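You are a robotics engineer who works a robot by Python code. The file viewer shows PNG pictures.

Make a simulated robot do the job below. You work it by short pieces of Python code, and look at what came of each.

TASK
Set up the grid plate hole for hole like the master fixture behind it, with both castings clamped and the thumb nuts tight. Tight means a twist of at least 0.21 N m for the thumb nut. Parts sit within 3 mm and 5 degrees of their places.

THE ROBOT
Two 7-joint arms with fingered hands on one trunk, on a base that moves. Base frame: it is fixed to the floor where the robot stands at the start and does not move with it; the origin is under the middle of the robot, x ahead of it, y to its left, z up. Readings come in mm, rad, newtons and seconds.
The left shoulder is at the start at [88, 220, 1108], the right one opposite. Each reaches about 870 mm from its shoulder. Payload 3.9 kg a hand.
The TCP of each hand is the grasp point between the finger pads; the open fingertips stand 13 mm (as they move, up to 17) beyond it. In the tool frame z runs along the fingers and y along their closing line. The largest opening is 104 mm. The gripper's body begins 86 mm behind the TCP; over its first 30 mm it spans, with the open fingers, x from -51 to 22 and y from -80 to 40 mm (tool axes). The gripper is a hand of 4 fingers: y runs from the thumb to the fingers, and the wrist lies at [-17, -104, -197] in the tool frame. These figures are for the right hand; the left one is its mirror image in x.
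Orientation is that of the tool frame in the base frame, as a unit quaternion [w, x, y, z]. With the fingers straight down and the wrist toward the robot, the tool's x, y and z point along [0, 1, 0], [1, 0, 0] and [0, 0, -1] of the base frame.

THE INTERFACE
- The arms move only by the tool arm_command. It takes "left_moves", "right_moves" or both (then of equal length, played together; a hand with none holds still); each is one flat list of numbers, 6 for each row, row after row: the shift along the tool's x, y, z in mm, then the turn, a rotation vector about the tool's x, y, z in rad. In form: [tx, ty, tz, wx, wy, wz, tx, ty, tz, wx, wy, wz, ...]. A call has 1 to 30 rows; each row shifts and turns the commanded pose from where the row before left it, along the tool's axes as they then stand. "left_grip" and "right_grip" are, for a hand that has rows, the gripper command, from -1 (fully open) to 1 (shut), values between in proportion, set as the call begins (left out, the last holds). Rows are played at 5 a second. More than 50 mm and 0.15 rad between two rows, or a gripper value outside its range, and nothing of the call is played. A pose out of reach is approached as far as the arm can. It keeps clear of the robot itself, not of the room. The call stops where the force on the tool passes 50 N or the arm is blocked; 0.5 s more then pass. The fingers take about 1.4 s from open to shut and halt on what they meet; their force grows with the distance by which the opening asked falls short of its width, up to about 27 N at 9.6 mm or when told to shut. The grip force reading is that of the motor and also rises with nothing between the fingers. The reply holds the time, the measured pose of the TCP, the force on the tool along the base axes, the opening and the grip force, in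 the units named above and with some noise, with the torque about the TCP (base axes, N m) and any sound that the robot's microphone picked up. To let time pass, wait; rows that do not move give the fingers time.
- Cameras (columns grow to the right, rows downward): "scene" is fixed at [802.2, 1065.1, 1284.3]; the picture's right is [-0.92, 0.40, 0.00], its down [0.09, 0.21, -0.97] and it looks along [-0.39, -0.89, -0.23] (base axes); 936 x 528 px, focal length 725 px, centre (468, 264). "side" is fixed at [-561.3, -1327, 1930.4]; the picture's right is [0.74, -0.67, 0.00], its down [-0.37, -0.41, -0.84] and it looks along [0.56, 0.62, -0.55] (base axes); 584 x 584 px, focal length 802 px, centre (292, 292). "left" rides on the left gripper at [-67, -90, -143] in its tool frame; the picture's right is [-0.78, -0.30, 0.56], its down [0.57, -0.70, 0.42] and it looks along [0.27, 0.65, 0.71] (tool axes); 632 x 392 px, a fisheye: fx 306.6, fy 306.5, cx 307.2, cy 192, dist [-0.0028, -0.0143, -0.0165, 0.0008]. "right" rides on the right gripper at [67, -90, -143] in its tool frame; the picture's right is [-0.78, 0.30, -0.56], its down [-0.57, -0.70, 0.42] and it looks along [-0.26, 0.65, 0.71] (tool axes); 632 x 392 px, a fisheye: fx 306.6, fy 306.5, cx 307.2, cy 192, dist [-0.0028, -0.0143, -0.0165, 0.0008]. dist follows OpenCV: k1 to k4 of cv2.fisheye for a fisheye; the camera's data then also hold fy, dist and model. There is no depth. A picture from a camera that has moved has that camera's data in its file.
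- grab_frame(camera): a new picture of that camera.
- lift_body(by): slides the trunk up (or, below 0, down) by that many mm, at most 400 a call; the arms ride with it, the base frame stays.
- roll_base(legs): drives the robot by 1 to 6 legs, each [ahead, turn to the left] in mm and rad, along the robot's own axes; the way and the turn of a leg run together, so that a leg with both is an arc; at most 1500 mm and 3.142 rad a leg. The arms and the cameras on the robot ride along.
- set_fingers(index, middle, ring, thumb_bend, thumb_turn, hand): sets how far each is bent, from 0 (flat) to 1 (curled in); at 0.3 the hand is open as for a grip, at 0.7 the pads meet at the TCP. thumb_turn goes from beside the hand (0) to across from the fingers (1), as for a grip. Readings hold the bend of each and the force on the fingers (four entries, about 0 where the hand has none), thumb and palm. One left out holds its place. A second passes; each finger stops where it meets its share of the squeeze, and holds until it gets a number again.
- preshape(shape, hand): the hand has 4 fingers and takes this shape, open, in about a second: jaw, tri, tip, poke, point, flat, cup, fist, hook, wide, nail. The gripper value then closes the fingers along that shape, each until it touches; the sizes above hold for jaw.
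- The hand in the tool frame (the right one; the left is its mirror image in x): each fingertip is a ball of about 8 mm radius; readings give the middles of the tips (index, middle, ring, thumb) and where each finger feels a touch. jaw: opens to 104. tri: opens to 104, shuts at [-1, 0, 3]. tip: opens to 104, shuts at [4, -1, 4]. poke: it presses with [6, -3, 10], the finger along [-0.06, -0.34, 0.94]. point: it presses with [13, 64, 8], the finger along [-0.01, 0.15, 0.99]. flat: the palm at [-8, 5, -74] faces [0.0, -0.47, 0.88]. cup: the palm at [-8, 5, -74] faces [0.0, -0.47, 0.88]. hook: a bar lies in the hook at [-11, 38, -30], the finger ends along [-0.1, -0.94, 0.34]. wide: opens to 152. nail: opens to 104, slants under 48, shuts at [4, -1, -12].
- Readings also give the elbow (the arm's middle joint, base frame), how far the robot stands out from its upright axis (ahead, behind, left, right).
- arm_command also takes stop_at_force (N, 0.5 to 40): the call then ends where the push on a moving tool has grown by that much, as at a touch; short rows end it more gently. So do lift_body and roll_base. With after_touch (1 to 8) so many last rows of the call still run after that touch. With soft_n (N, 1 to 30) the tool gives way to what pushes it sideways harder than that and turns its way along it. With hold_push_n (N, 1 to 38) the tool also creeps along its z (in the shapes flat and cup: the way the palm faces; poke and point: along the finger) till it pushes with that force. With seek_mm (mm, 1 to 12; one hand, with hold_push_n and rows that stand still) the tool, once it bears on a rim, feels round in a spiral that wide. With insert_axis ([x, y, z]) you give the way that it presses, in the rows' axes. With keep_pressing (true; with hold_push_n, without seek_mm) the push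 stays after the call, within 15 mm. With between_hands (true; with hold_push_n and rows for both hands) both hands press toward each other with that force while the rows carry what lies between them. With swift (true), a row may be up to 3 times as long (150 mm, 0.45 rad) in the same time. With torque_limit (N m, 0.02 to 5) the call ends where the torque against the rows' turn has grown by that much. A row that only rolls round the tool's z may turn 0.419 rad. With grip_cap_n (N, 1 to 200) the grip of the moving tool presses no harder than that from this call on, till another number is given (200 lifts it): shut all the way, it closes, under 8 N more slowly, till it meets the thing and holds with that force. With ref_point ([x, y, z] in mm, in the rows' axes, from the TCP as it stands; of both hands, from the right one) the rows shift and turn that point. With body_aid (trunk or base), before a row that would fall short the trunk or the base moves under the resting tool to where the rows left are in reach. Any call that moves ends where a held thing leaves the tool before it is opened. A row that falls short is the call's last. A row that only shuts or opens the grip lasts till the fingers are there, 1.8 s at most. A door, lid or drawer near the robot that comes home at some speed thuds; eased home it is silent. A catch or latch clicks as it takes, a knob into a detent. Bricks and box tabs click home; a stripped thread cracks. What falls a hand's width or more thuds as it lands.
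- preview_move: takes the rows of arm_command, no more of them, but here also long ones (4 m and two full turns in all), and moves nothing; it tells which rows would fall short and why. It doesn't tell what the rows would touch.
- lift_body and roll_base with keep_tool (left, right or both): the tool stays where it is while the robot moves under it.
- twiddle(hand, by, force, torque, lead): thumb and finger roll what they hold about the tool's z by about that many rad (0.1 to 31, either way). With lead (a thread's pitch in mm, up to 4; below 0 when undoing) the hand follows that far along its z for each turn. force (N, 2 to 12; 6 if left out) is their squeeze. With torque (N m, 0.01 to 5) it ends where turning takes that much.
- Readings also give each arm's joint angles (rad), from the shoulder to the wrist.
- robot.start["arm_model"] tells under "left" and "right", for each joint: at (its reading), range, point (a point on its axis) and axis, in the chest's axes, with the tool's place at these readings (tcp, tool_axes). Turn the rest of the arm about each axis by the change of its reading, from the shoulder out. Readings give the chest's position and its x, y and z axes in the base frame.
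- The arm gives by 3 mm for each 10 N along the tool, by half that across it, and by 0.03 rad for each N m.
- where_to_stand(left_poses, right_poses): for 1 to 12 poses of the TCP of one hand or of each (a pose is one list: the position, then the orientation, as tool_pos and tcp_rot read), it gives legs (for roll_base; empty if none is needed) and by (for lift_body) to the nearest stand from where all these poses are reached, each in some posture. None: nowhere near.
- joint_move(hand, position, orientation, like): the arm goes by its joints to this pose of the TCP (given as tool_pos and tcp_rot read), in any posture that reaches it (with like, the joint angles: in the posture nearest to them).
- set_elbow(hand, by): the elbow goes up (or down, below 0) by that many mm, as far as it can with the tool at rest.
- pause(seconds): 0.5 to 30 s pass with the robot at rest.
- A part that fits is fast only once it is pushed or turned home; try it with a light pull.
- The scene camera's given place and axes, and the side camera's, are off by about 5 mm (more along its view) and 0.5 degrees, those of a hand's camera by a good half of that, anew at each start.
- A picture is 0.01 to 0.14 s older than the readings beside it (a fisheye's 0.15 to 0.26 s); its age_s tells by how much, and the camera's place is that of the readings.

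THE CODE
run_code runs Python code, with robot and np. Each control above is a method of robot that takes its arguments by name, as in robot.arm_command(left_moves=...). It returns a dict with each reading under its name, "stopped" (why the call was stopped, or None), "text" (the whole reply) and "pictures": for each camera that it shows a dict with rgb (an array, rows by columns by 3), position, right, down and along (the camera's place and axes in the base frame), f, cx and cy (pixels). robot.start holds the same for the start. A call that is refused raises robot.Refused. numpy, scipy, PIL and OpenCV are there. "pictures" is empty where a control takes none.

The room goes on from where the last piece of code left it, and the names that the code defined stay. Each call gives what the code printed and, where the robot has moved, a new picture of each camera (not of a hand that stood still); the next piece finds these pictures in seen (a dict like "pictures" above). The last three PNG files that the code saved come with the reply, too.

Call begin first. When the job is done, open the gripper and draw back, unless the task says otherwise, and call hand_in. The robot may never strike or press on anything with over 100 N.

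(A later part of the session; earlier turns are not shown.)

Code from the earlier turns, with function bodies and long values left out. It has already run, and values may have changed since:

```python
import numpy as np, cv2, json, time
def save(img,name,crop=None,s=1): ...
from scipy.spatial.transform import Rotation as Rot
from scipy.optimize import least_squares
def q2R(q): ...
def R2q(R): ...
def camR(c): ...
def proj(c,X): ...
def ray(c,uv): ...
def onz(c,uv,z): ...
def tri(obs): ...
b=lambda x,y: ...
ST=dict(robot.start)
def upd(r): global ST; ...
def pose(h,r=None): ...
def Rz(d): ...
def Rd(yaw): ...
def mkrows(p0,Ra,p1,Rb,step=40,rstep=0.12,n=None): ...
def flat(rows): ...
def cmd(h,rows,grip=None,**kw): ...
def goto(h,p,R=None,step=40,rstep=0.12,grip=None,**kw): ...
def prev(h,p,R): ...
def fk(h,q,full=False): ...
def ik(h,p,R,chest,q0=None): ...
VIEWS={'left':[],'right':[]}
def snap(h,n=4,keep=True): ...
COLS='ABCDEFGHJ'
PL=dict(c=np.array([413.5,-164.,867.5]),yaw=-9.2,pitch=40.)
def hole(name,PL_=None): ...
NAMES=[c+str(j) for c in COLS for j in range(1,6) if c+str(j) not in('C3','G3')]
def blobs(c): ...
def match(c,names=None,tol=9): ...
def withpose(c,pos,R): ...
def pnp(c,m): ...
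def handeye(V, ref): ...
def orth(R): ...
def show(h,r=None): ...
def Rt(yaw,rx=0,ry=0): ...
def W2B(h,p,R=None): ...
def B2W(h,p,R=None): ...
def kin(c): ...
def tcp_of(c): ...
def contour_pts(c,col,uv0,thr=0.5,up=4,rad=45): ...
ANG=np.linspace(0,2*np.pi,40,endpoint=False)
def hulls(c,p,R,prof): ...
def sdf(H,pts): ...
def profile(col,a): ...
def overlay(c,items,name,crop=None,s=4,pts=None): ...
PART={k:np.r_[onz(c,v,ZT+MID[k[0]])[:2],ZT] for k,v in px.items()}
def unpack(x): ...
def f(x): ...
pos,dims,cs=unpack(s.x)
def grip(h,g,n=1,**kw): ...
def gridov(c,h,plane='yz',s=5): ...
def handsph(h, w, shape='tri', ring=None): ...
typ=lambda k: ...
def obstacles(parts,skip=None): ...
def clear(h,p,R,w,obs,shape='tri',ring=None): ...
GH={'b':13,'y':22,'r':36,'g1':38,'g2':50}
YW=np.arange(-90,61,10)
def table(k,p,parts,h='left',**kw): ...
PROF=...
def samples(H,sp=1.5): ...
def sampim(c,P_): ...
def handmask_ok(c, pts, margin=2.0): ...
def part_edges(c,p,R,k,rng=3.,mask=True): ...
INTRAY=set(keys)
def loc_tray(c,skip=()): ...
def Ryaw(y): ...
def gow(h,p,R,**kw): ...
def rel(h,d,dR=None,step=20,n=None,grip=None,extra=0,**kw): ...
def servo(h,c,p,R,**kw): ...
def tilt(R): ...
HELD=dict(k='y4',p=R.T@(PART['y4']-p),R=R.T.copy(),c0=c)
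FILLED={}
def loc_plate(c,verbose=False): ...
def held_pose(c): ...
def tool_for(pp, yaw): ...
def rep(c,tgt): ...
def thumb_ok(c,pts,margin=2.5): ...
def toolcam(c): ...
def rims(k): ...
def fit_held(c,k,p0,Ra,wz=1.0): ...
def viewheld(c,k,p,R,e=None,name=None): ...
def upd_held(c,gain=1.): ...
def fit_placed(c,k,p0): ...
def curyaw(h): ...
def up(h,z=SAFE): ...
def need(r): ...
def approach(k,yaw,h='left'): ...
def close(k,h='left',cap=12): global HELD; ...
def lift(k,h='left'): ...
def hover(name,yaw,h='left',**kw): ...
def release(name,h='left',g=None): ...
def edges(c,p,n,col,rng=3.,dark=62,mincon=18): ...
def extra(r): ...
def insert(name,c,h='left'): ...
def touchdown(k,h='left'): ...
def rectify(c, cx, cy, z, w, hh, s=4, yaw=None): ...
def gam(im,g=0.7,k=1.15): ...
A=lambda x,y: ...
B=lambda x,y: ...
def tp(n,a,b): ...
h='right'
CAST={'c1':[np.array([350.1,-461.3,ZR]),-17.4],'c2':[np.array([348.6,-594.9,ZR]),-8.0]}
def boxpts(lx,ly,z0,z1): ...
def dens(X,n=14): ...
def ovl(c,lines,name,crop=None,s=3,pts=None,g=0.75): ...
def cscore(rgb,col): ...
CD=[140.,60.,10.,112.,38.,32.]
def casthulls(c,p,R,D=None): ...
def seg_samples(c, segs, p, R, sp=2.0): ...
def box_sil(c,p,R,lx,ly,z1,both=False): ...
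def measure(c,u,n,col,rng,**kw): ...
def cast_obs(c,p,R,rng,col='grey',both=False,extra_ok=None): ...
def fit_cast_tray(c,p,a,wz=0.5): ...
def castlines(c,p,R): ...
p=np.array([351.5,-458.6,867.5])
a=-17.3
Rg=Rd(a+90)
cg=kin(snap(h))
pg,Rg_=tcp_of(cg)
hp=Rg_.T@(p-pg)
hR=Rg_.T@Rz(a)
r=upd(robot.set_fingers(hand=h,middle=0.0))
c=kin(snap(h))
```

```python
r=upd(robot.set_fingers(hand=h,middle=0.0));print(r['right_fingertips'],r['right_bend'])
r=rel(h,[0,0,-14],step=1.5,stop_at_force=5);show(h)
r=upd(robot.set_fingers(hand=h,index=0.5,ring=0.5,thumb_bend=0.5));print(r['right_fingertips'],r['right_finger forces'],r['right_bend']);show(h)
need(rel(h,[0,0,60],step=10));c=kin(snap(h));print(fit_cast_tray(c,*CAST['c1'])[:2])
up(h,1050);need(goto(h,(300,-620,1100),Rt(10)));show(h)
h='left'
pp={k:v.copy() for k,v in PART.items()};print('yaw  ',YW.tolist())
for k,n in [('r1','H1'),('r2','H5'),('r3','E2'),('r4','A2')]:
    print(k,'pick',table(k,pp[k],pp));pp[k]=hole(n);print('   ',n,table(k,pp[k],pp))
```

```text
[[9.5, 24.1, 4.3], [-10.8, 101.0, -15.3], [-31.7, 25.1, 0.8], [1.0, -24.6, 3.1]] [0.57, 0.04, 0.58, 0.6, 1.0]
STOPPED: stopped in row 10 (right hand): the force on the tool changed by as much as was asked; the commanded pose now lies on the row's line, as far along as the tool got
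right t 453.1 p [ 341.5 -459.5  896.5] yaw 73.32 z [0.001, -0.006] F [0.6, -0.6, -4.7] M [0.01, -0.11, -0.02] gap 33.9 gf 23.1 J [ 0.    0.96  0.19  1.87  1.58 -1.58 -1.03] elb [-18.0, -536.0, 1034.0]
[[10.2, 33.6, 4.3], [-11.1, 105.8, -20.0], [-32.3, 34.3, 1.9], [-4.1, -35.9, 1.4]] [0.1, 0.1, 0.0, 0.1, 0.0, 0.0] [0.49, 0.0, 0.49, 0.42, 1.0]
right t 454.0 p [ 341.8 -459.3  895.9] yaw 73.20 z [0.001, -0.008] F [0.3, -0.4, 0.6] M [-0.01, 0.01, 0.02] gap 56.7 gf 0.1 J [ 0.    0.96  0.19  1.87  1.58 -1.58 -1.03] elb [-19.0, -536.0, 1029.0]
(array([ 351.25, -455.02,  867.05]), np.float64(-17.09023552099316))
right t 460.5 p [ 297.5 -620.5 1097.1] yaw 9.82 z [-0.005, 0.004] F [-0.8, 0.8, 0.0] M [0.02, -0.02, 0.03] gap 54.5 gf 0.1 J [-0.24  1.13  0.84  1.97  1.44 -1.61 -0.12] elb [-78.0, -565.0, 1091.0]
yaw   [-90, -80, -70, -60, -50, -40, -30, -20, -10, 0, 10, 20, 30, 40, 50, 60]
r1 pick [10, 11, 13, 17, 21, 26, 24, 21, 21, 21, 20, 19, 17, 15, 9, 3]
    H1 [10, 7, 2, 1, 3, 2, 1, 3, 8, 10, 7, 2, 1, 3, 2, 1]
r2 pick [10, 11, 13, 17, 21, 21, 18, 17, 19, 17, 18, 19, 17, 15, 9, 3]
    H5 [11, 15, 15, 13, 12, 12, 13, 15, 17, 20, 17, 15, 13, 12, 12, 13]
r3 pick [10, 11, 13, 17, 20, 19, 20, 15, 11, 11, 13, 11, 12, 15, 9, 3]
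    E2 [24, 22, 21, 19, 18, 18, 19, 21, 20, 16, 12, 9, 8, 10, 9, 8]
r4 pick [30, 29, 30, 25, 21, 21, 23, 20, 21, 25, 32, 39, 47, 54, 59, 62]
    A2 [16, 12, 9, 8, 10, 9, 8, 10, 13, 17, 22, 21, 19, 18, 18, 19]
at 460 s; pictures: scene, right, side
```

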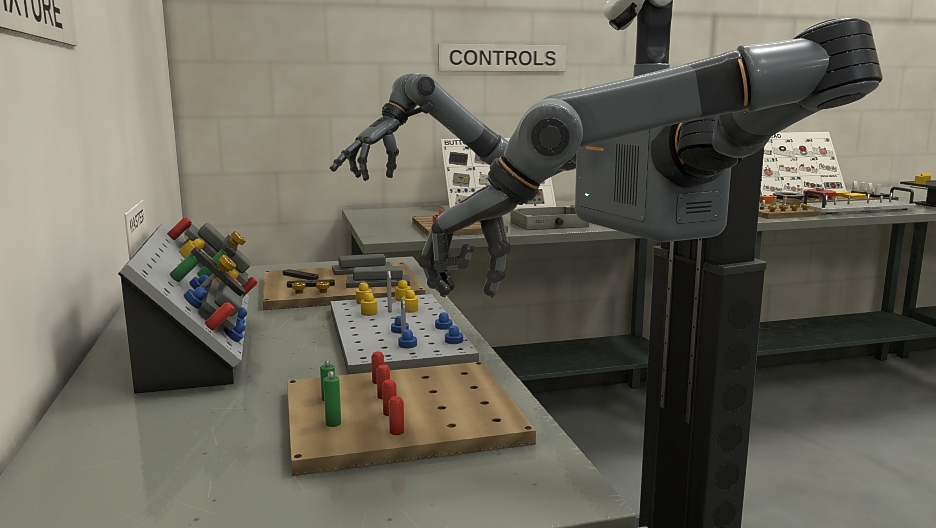

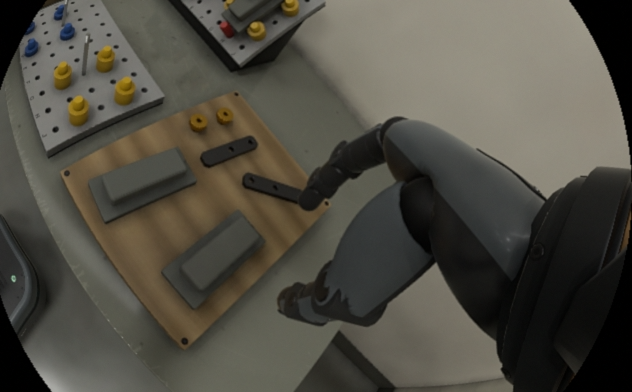

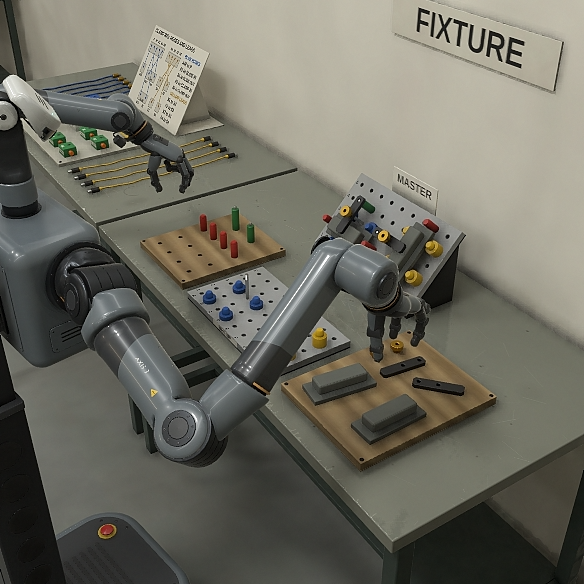

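```python
TRAY0={k:v.copy() for k,v in pos.items()} if isinstance(pos,dict) and 'y4' in pos else None
print(TRAY0['y4'],TRAY0['r1'])
def blobs_t(c):
    c2=dict(c);c2['rgb']=np.repeat(c['rgb'][...,:1],3,2);return blobs(c2)
def loc_tray(c,skip=()):
    c=kin(c);c0=c;x=np.zeros(6);I3=np.eye(3)
    mk=lambda x:withpose(c0,c0['position']+x[:3],Rot.from_rotvec(x[3:]/200).as_matrix()@camR(c0))
    B_=blobs_t(c);HX=[];HU=[]
    for k in TRAY0:
        if k not in INTRAY and len(B_):
            d=np.linalg.norm(B_[:,:2]-proj(c,TRAY0[k])[0],axis=1)
            if d.min()<8:HX.append(TRAY0[k]);HU.append(B_[d.argmin(),:2])
    for rng in(5,2.5):
        O=[]
        for k in INTRAY:
            if k in skip:continue
            uv=proj(c,PART[k])[0]
            if 10<uv[0]<600 and 10<uv[1]<385:
                e=part_edges(c,PART[k],I3,k,rng)
                if len(e)>8:O.append((k,e))
        f=lambda x:np.concatenate([(sdf(hulls(mk(x),PART[k],I3,PROF[typ(k)]),e)-0.7)*0.3 for k,e in O]+([(proj(mk(x),HX)-HU).ravel()*1.5] if HX else [])+[x*[.1,.1,.3,.5,.5,.5]])
        s=least_squares(f,x,loss='soft_l1',f_scale=0.2,max_nfev=15);x=s.x;c=mk(x)
    c['O']=O;c['dx']=x;c['err']=np.median(np.abs(s.fun))/0.3;c['nh']=len(HX)
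    return c
GH['r']=33;TRAYDZ=0.5
approach('r1',-35);close('r1',cap=10);print(HELD['c0']['nh'],HELD['c0']['dx']);c=lift('r1');print(ST['left_fingertips'],ST['left_finger forces'])
im=[viewheld(HELD['c0'],'r1',*HELD['ref']),viewheld(c,'r1',*HELD['fit'],HELD['e'])];save(np.hstack(im),'a.png')
sc=robot.grab_frame(camera='scene')['pictures']['scene'];u,v=proj(sc,pose(h)[0])[0].astype(int);save(sc['rgb'],'b.png',(u-50,v-50,u+50,v+50),7)
```

```text
[478.03 266.15 868.  ] [520.4   88.91 868.  ]
pick clearance (23.3, 'r2')
  hover [ 0.04 -0.96 59.06] 3
  closed [-0.24  0.59 33.65] F [-0.14, -0.33, -0.29] ff [4.7, 4.6, 0.1, 0.0, 8.9, 0.0] tips [[-7.7, 15.0, 3.6], [11.6, 11.7, 4.3], [29.6, -7.5, -59.7], [0.0, -12.7, 2.8]]
2 [ 1.43  0.16 -2.23  0.49 -0.31 -0.4 ]
  lifted (array([ 0.31, -0.05, -0.16]), array([-0.15,  0.63,  0.05])) [0.06, -0.3, -0.57]
[[-7.7, 15.0, 3.6], [11.6, 11.7, 4.3], [29.5, -5.9, -63.3], [0.4, -13.6, 2.5]] [4.6, 4.8, 0.0, 0.0, 8.8, 0.0]
at 473 s; pictures: scene, left, side, a.png, b.png
```

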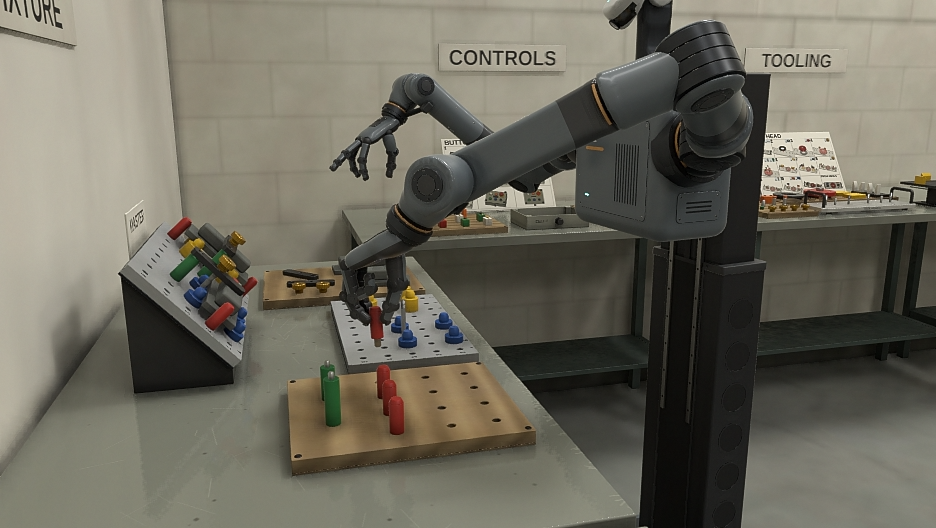

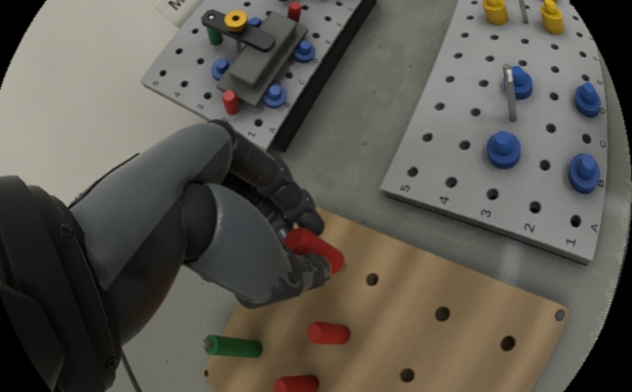

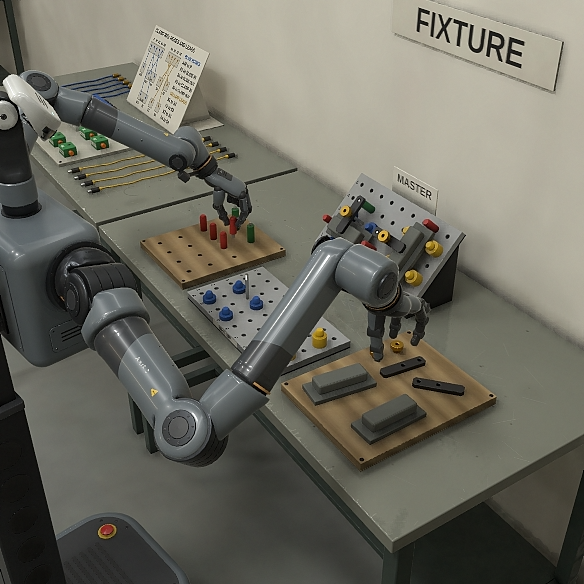

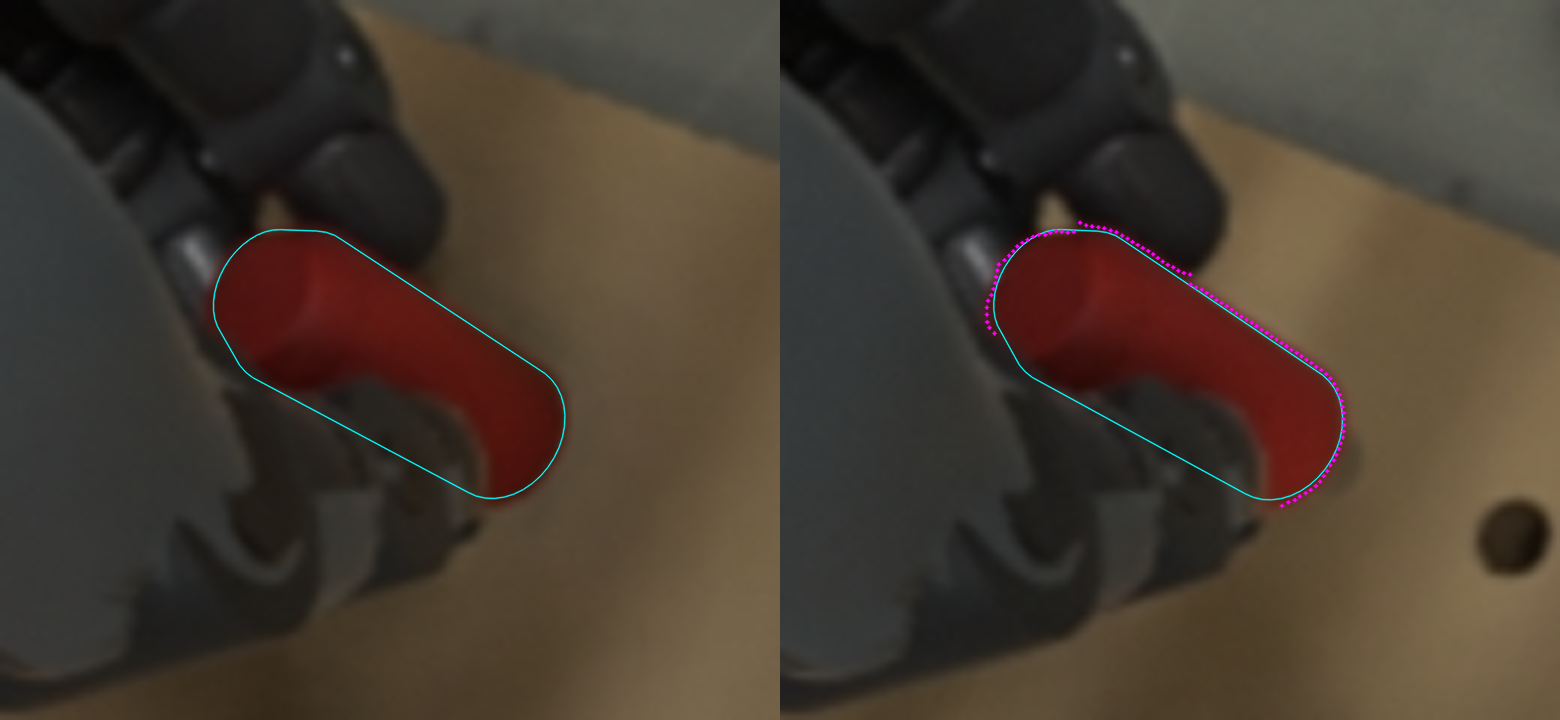

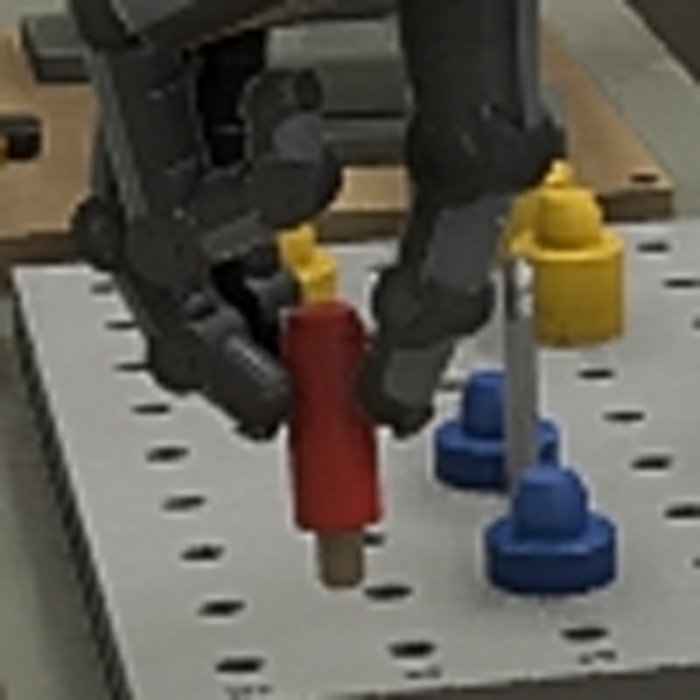

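```python
c=hover('H1',-2);show(h);viewheld(c,'r1',*HELD['fit'],HELD['e'],'a.png');c=insert('H1',c);c=release('H1')
```

```text
place clearance (10.3, 'y4')
  holes 19 rms 0.16 base [ -1.83  -2.26 127.83] tip [-1.37 -2.16] tilt [-2.23 -0.51] F [-0.32, 0.0, -0.73]
  holes 16 rms 0.15 base [-0.01  2.27 75.57] tip [-0.05  2.34] tilt [ 0.15 -0.34] F [-0.28, 0.13, -1.26]
  creep (array([ 0.78,  0.27, -0.06]), array([-2.12,  1.49,  0.11]))
  holes 7 rms 0.09 base [ 0.16 -0.11 23.75] tip [ 0.16 -0.12] tilt [-0.01  0.07] F [0.14, -0.04, -0.89]
  holes 8 rms 0.14 base [ 0.18 -0.37 15.95] tip [ 0.17 -0.37] tilt [ 0.05 -0.02] F [-0.09, -0.17, -0.99]
left t 482.9 p [ 310.6 -269.4  916. ] yaw -11.15 z [-0.04, -0.015] F [-0.2, 0.5, -0.4] M [0.03, 0.02, -0.04] gap 10.2 gf 10.4 J [ 2.01  0.23 -1.91  1.91  1.06 -1.01  2.16] elb [233.0, 61.0, 1316.0]
  holes 8 rms 0.12 base [ 0.81 -0.04 15.54] tip [ 0.9  -0.05] tilt [-0.43  0.01] F [-0.01, 0.22, -1.44]
  holes 9 rms 0.09 base [ 0.26  0.08 16.03] tip [0.34 0.08] tilt [-0.38 -0.02] F [-0.22, -0.03, -1.1]
STOPPED: stopped in row 12 (left hand): the force on the tool changed by as much as was asked; the commanded pose now lies on the row's line, as far along as the tool got
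  holes 6 rms 0.09 base [-0.62 -0.65  2.1 ] tip [-0.8  -0.63] tilt [ 0.89 -0.07] F [-0.2, 0.25, 0.96]
  holes 6 rms 0.10 base [-0.54 -0.49  1.56] tip [-0.69 -0.58] tilt [0.72 0.4 ] F [-1.04, 0.73, 4.63]
  placed r1 H1 [-0.78 -0.99  2.5 ]
at 496 s; pictures: scene, left, side, a.png
```

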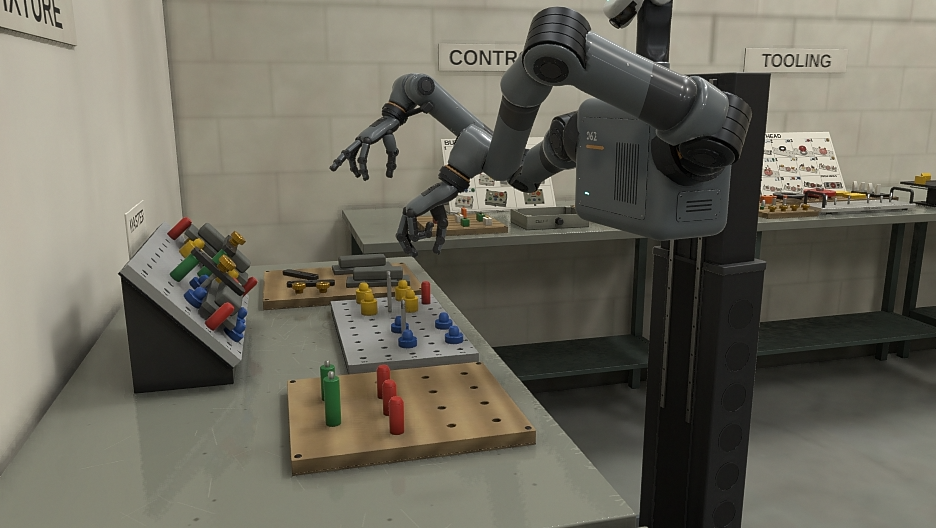

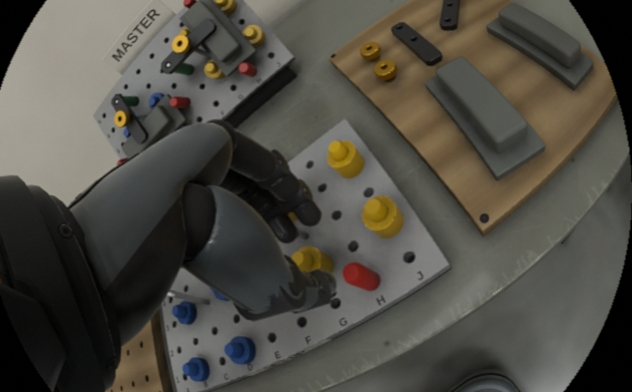

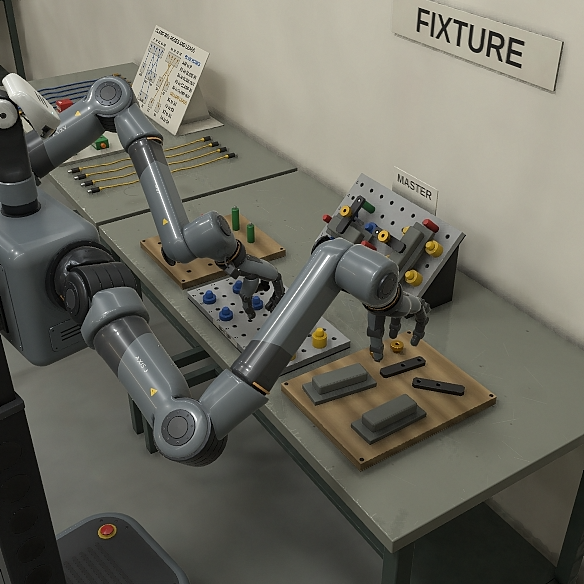

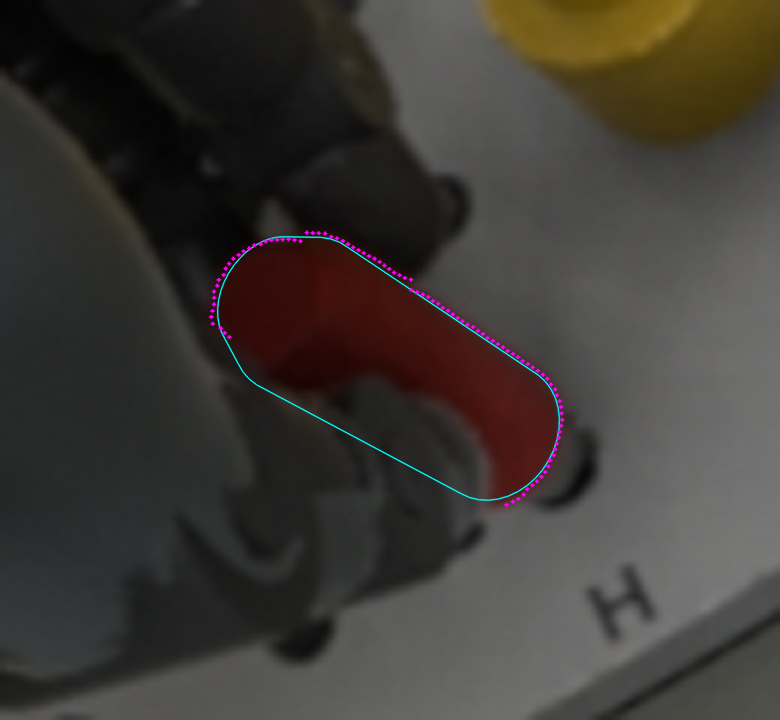

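```python
def insert(name,c,h='left'):
    T=hole(name)
    for i in range(3):
        p,R=held_pose(c);d=p-13*R[:,2]-T;z=(p-T)[2]
        if np.hypot(*d[:2])<0.4 or i==2:break
        rel(h,[-d[0]*.8,-d[1]*.8,0]);c=loc_plate(snap(h,2));upd_held(c);rep(c,T)
    r=rel(h,[0,0,-z-2],step=1.5,stop_at_force=3.5)
    c=loc_plate(snap(h,2));upd_held(c);d=rep(c,T)
    if d[2]>7:
        r=cmd(h,[[0]*6]*5,hold_push_n=5,seek_mm=3);print(extra(r)[:1])
        c=loc_plate(snap(h,2));print('  creep',upd_held(c));d=rep(c,T)
        if d[2]>7: raise RuntimeError('not in')
    cmd(h,[[0]*6]*5,hold_push_n=4);c=loc_plate(snap(h,2));upd_held(c);d=rep(c,T);assert -3.5<d[2]<3
    return c
TRAYDZ=1.2
approach('r2',-45);close('r2',cap=10);lift('r2');c=hover('H5',-5);c=insert('H5',c);c=release('H5')
GH['r']=27
approach('r3',-45);close('r3',cap=10);lift('r3');c=hover('E2',-20);c=insert('E2',c);c=release('E2')
```

```text
pick clearance (22.3, 'g1')
  hover [ 0.25 -0.39 58.1 ] 3
  closed [ 0.17 -0.62 35.03] F [0.17, 0.1, -0.09] ff [4.6, 4.2, 0.0, 0.0, 8.0, 0.0] tips [[-7.4, 12.4, 4.1], [11.2, 9.0, 2.9], [29.8, -6.4, -60.2], [-0.5, -16.6, 1.7]]
  lifted (array([-0.42,  0.34, -0.19]), array([-1.06, -0.72, -0.08])) [-0.04, 0.11, -0.31]
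place clearance (18.9, 'y3')
  holes 13 rms 0.09 base [ -0.44  -1.89 126.73] tip [-0.53 -2.12] tilt [0.43 1.07] F [-0.06, 0.18, -0.56]
  holes 13 rms 0.13 base [-2.14  0.12 75.7 ] tip [-2.22  0.  ] tilt [0.38 0.56] F [0.07, -0.12, -1.32]
  creep (array([ 0.02,  0.59, -0.13]), array([-1.04, -0.56, -0.07]))
  holes 11 rms 0.12 base [ 0.01  0.46 23.02] tip [0.08 0.52] tilt [-0.33 -0.26] F [0.01, 0.08, -0.99]
  holes 11 rms 0.10 base [ 0.83  0.29 15.68] tip [0.89 0.36] tilt [-0.29 -0.33] F [-0.02, 0.13, -1.18]
  holes 11 rms 0.08 base [ 0.16  0.53 16.24] tip [0.22 0.6 ] tilt [-0.26 -0.32] F [-0.2, -0.19, -0.8]
  holes 11 rms 0.13 base [-0.69 -0.55 16.14] tip [-0.67 -0.49] tilt [-0.13 -0.32] F [0.02, 0.0, -1.28]
STOPPED: stopped in row 5 (left hand): the force on the tool changed by as much as was asked; the commanded pose now lies on the row's line, as far along as the tool got
  holes 11 rms 0.13 base [-0.35 -0.92 12.72] tip [-0.51 -0.96] tilt [0.76 0.21] F [-0.56, 0.14, 1.03]
STOPPED: stopped in row 5 (left hand): it sank and bears again, or is held from two sides; the commanded pose is now the measured one
['the left tool went since the first touch: [1.1, 1.5, -13.8]']
  creep (array([-0.31,  0.97, -0.12]), array([-1.43, -0.99, -0.11]))
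  holes 10 rms 0.15 base [ 1.35  0.18 -1.37] tip [1.48 0.14] tilt [-0.62  0.21] F [-0.22, -0.57, 1.8]
  holes 10 rms 0.13 base [ 1.36  0.13 -1.5 ] tip [1.47 0.07] tilt [-0.51  0.28] F [-0.81, 0.33, 2.69]
  placed r2 H5 [-2.07 -1.4   5.09]
pick clearance (17.2, 'g2')
  hover [-1.07  0.29 59.57] 3
  closed [-1.19 -0.29 28.47] F [-0.33, 0.47, 0.37] ff [4.3, 1.6, 0.1, 0.0, 5.5, 0.1] tips [[-7.8, 13.2, 5.3], [11.4, 6.8, 3.0], [30.0, -7.3, -59.2], [-0.3, -16.5, 2.8]]
  lifted (array([-0.51,  0.13, -0.52]), array([-1.68, -0.05,  0.01])) [0.18, -0.08, -1.12]
place clearance (18.1, 'b1')
  holes 24 rms 0.16 base [ -0.53  -1.08 125.7 ] tip [-0.58 -1.08] tilt [ 0.24 -0.02] F [0.28, 0.13, -0.73]
  holes 21 rms 0.10 base [-0.66 -0.09 72.92] tip [-0.84 -0.22] tilt [0.85 0.61] F [0.03, 0.05, -0.97]
  creep (array([-1.04, -0.53, -1.14]), array([-0.42, -0.5 , -0.03]))
  holes 19 rms 0.12 base [ 0.23 -0.21 24.76] tip [ 0.54 -0.17] tilt [-1.52 -0.17] F [0.08, -0.58, -1.16]
  holes 20 rms 0.13 base [-0.09  0.83 16.12] tip [-0.06  0.82] tilt [-0.15  0.06] F [-0.09, 0.18, -1.02]
  holes 20 rms 0.14 base [ 0.07  0.65 16.03] tip [0.12 0.62] tilt [-0.26  0.15] F [0.07, 0.45, -0.8]
  holes 18 rms 0.16 base [-0.08 -0.47 15.36] tip [-0.04 -0.5 ] tilt [-0.2   0.15] F [0.08, 0.13, -1.25]
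STOPPED: stopped in row 12 (left hand): the force on the tool changed by as much as was asked; the commanded pose now lies on the row's line, as far along as the tool got
  holes 16 rms 0.14 base [ 0.04 -0.26  0.59] tip [ 0.09 -0.19] tilt [-0.21 -0.31] F [-0.1, 0.6, 0.98]
  holes 16 rms 0.15 base [ 0.16 -0.31  0.19] tip [ 0.44 -0.43] tilt [-1.31  0.55] F [0.14, 1.17, 2.8]
  placed r3 E2 [-2.75 -1.05  5.57]
at 575 s; pictures: scene, left, side
```

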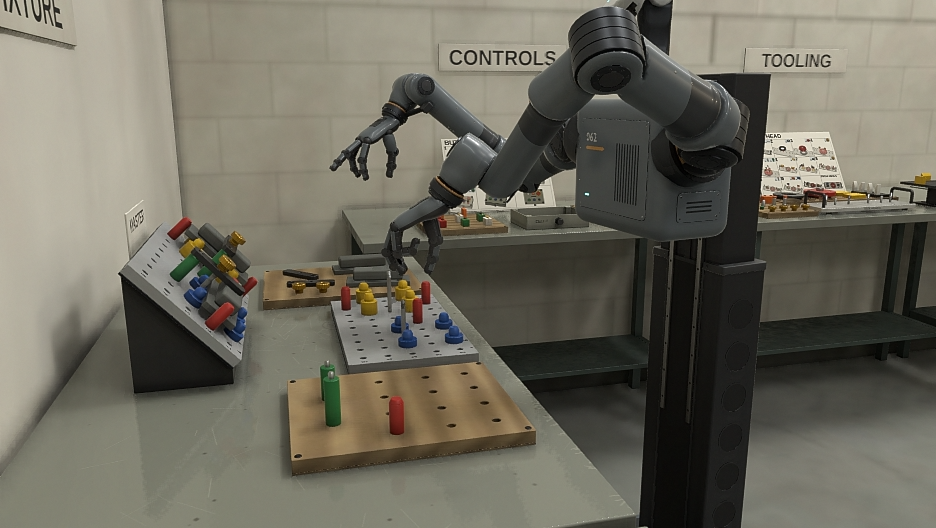

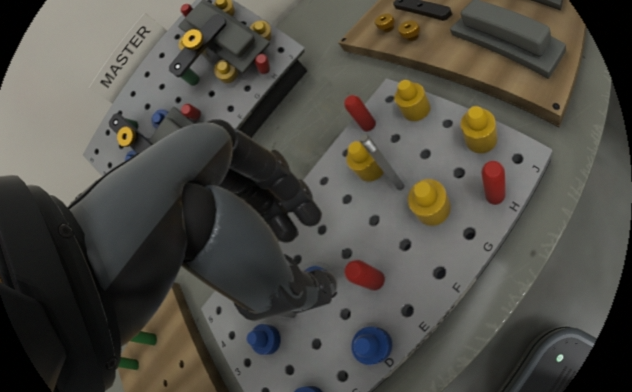

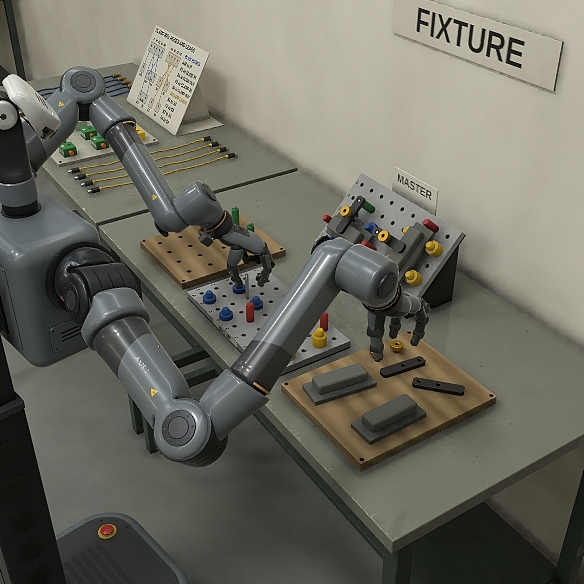

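```python
def fit_placed(c,k,p0):
    I3=np.eye(3);x=np.array([0,0.7]);z=np.array([0,0,1.])
    for rng in(4,2):
        e=part_edges(c,p0+x[0]*z,I3,k,rng)
        if len(e)<25:return None
        x=least_squares(lambda x:np.r_[sdf(hulls(c,p0+x[0]*z,I3,PROF[typ(k)]),e)-x[1],x[0]*0.05,(x[1]-.7)*2],x,loss='soft_l1',f_scale=.4).x
    return round(float(x[0]),1)
approach('r4',-45);close('r4',cap=10);lift('r4');c=hover('A2',5);c=insert('A2',c);c=release('A2')
CH=[]
for p_,y in(((370,60,1020),-15),((330,-90,1020),-25)):
    up(h);gow(h,p_,Ryaw(y));c=loc_plate(snap(h));CH.append(c);print({n:fit_placed(c,k,PART[k]) for k,n in FILLED.items()})
overlay(c,[h_ for k in FILLED for h_ in hulls(c,PART[k],np.eye(3),PROF[typ(k)])],'a.png',(250,60,600,392),4);
```

```text
pick clearance (18.4, 'g2')
  hover [-0.22 -0.74 58.8 ] 2
  closed [-0.42  0.23 29.41] F [-0.24, 0.42, 1.26] ff [5.4, 2.3, 0.1, 0.0, 7.3, 0.0] tips [[-8.2, 13.2, 3.4], [11.6, 7.6, 4.2], [29.9, -6.9, -59.6], [0.6, -16.0, 3.1]]
  lifted (array([-0.23,  0.27, -0.65]), array([-0.64, -0.36, -0.03])) [-0.02, -0.32, -1.07]
place clearance (16.7, 'b4')
  holes 29 rms 0.11 base [  1.73  -0.71 124.17] tip [ 1.84 -0.77] tilt [-0.54  0.27] F [-0.21, -0.07, -0.52]
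  holes 29 rms 0.10 base [-0.35 -0.27 75.03] tip [-0.37 -0.32] tilt [0.11 0.23] F [0.01, 0.31, -1.04]
  creep (array([ 0.19,  0.63, -0.24]), array([-0.45, -0.48, -0.04]))
  holes 23 rms 0.11 base [ 0.16 -0.45 24.37] tip [ 0.24 -0.47] tilt [-0.37  0.09] F [0.02, -0.08, -1.04]
  holes 22 rms 0.12 base [ 1.29  0.9  16.08] tip [1.38 0.9 ] tilt [-0.45  0.01] F [0.06, 0.17, -0.97]
  holes 22 rms 0.09 base [-1.41 -0.23 15.6 ] tip [-1.37 -0.24] tilt [-0.2   0.05] F [0.23, -0.06, -1.33]
  holes 22 rms 0.11 base [-0.63  0.63 15.39] tip [-0.64  0.95] tilt [ 0.04 -1.54] F [-0.18, -0.07, -1.28]
STOPPED: stopped in row 6 (left hand): the force on the tool changed by as much as was asked; the commanded pose now lies on the row's line, as far along as the tool got
  holes 22 rms 0.11 base [-1.28  0.5  12.8 ] tip [-1.35  0.91] tilt [ 0.34 -1.94] F [0.0, -0.14, 0.69]
STOPPED: stopped in row 5 (left hand): it sank and bears again, or is held from two sides; the commanded pose is now the measured one
['the left tool went since the first touch: [1.4, -0.8, -13.3]']
  creep (array([ 1.  , -0.17, -0.48]), array([-0.85,  1.56,  0.13]))
  holes 20 rms 0.11 base [ 0.49 -0.31 -1.01] tip [0.68 0.09] tilt [-0.91 -1.92] F [0.18, 0.65, 1.5]
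  holes 20 rms 0.11 base [ 0.56 -0.24 -1.34] tip [0.7  0.07] tilt [-0.67 -1.48] F [0.32, 1.04, 2.81]
  placed r4 A2 0.7
{'J2': 1.2, 'J4': 1.5, 'G4': 0.4, 'G2': -0.1, 'B1': 1.2, 'D1': 1.0, 'B3': 1.2, 'D3': 1.0, 'H1': 0.5, 'H5': 0.1, 'E2': 1.1, 'A2': 1.5}
{'J2': 1.0, 'J4': 1.0, 'G4': 0.5, 'G2': -0.2, 'B1': 1.2, 'D1': 0.3, 'B3': None, 'D3': 0.8, 'H1': 0.8, 'H5': 0.6, 'E2': 1.3, 'A2': 0.6}
at 620 s; pictures: scene, left, side, a.png
```

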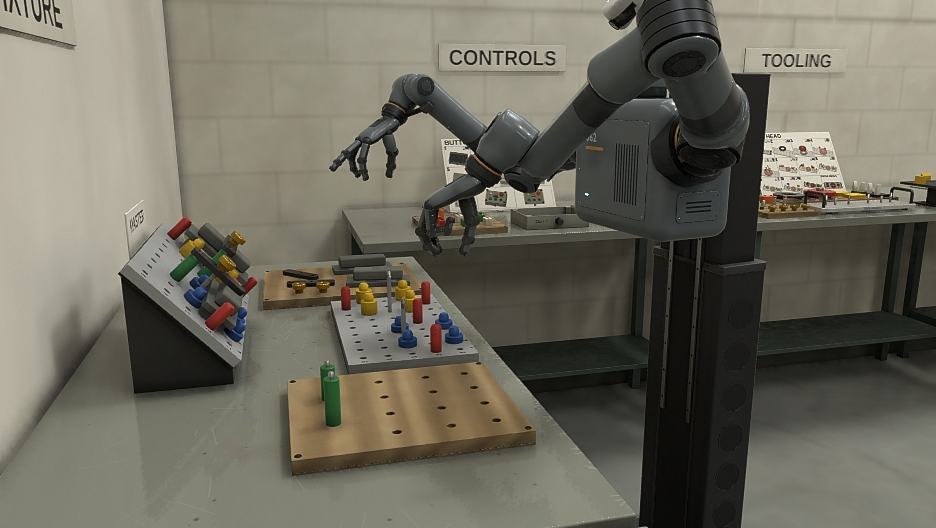

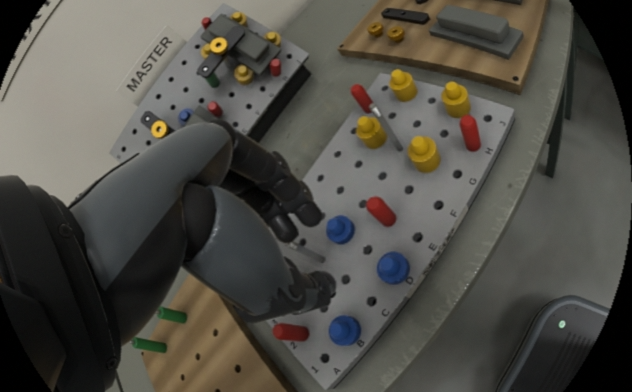

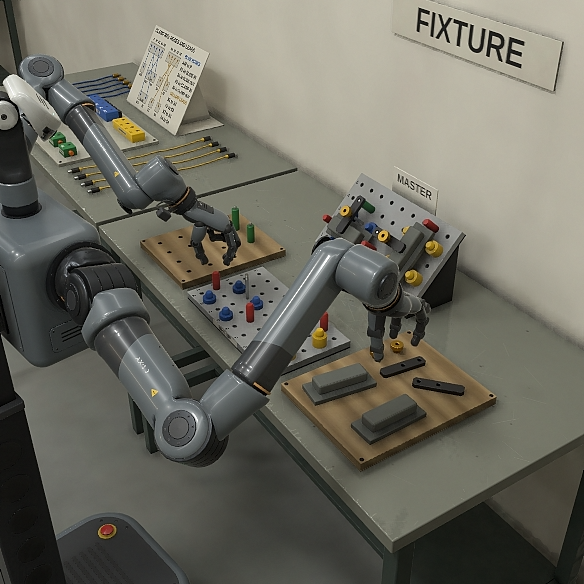

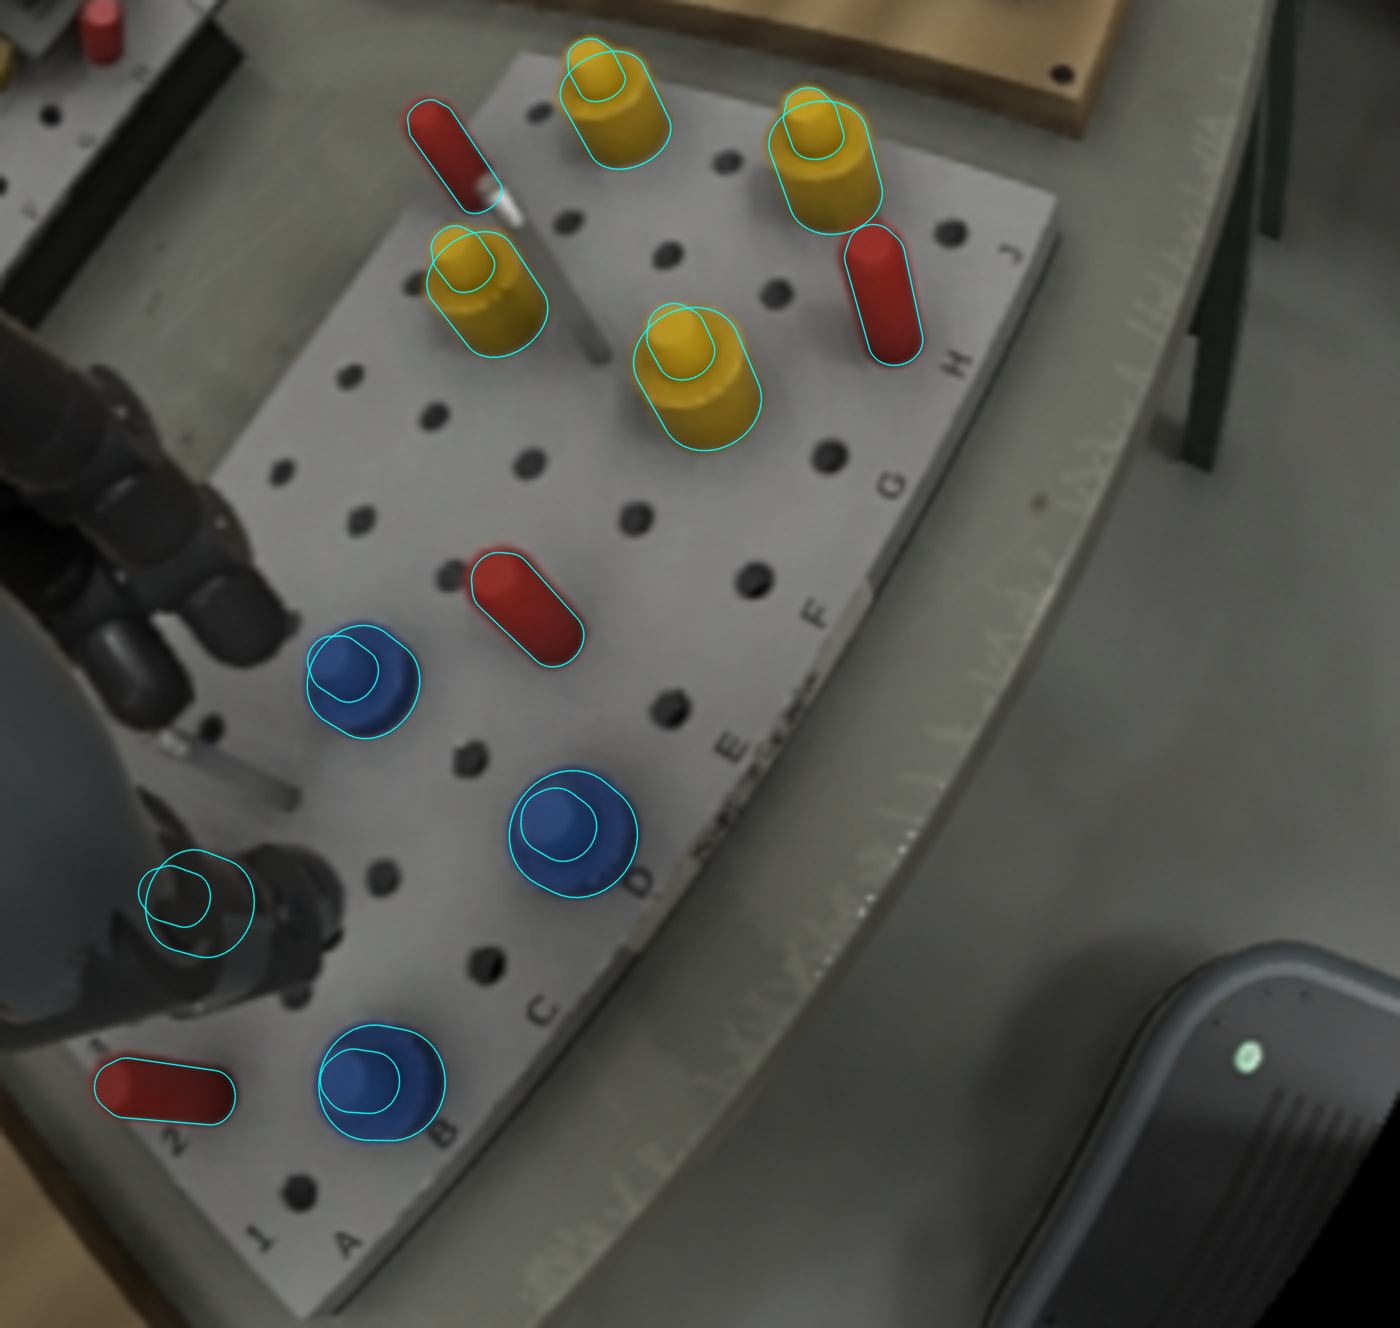

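```python
need(gow('left',[430,250,1050],Ryaw(-30)))
def hl(n): return np.array([(int(n[1])-3)*40.,-(COLS.index(n[0])-4)*40.,0])
MV=[kin(VIEWS['right'][0]),kin(VIEWS['right'][1]),kin(VIEWS['right'][4]),kin(VIEWS['left'][1])]
U=lambda x,y:(40+(x+.5)/4-.5,(y+.5)/4-.5)
seed=[(0,'A1',U(209,183)),(0,'J1',U(795,778)),(0,'J5',U(1153,403)),(0,'E1',U(450,441)),(0,'G5',U(966,229)),(1,'A5',U(825,131)),(1,'A1',U(525,450)),(1,'F1',U(914,821)),(1,'D5',U(1062,345))]
mkM=lambda x:(np.array([740,-215,960])+x[:3],Rz(PL['yaw'])@Rot.from_rotvec([0,-np.radians(45),0]).as_matrix()@Rot.from_rotvec(x[3:]).as_matrix())
s=least_squares(lambda x:np.concatenate([proj(MV[i],mkM(x)[0]+mkM(x)[1]@hl(n))[0]-u for i,n,u in seed]),np.zeros(6),x_scale=[1,1,1,.01,.01,.01]);Mp,MR=mkM(s.x);print(Mp,np.degrees(s.x[3:]),np.abs(s.fun).max())
LAY={**{n:typ(k) for k,n in FILLED.items()},'C4':'g1','F3':'g2'}
def circ(c,p,R,r,z,o=(0,0)): 
    A_=np.r_[ANG,0];return proj(c,np.stack([o[0]+r*np.cos(A_),o[1]+r*np.sin(A_),0*A_+z],1)@R.T+p)
SO=np.array([[-52,-7],[-47,-12],[49,-12],[54,-7],[54,7],[49,12],[-47,12],[-52,7],[-52,-7.]])
def straplines(c,p,R,zs=(10,)):
    L_=[proj(c,np.vstack([np.linspace(np.r_[a,z],np.r_[b,z],8) for a,b in zip(SO[:-1],SO[1:])])@R.T+p) for z in zs]
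    return L_+[circ(c,p,R,5,10),circ(c,p,R,5,10,(-40,0))]
ims=[]
for i,c in enumerate(MV):
    B_=blobs(c);m=[]
    for n in NAMES:
        d=np.linalg.norm(B_[:,:2]-proj(c,Mp+MR@hl(n))[0],axis=1)
        if d.min()<5 and n not in LAY:m.append((Mp+MR@hl(n),B_[d.argmin(),:2]))
    mk=lambda x:withpose(c,c['position']+x[:3],Rot.from_rotvec(x[3:]/200).as_matrix()@camR(c))
    s=least_squares(lambda x:np.r_[(proj(mk(x),[a for a,b in m])-[b for a,b in m]).ravel(),x*.05],np.zeros(6));c=mk(s.x);MV[i]=c
    L_=[np.vstack([q,q[:1]]) for n,t in LAY.items() for q in hulls(c,Mp+MR@hl(n),MR,PROF[t])]
    for cn,sn,a,z in(('C2','C3',90,12),('H3','G3',0,26)):
        L_+=[proj(c,l@(MR@Rz(a)).T+Mp+MR@(hl(cn)+[0,0,z])) for l in dens(boxpts(140,60,0,10))[4:8]]
        ps=Mp+MR@(hl(sn)+[0,0,z+32]);L_+=straplines(c,ps,MR@Rz(a+90 if a else -90))+[circ(c,ps,MR,13,30)]
    uv=proj(c,Mp)[0];crop=[(50,0,340,230),(130,30,400,260),None,None][i] or (uv[0]-130,uv[1]-110,uv[0]+130,uv[1]+110)
    ims.append(ovl(c,L_,None,crop,4))
save(ims[0],'a.png');save(ims[1],'b.png');save(ims[3],'c.png')
```

```text
[ 738.37 -215.55  969.12] [-0.14 -2.83 -0.03] 0.5093662458699839
at 622 s; pictures: scene, left, side, a.png, b.png, c.png
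```

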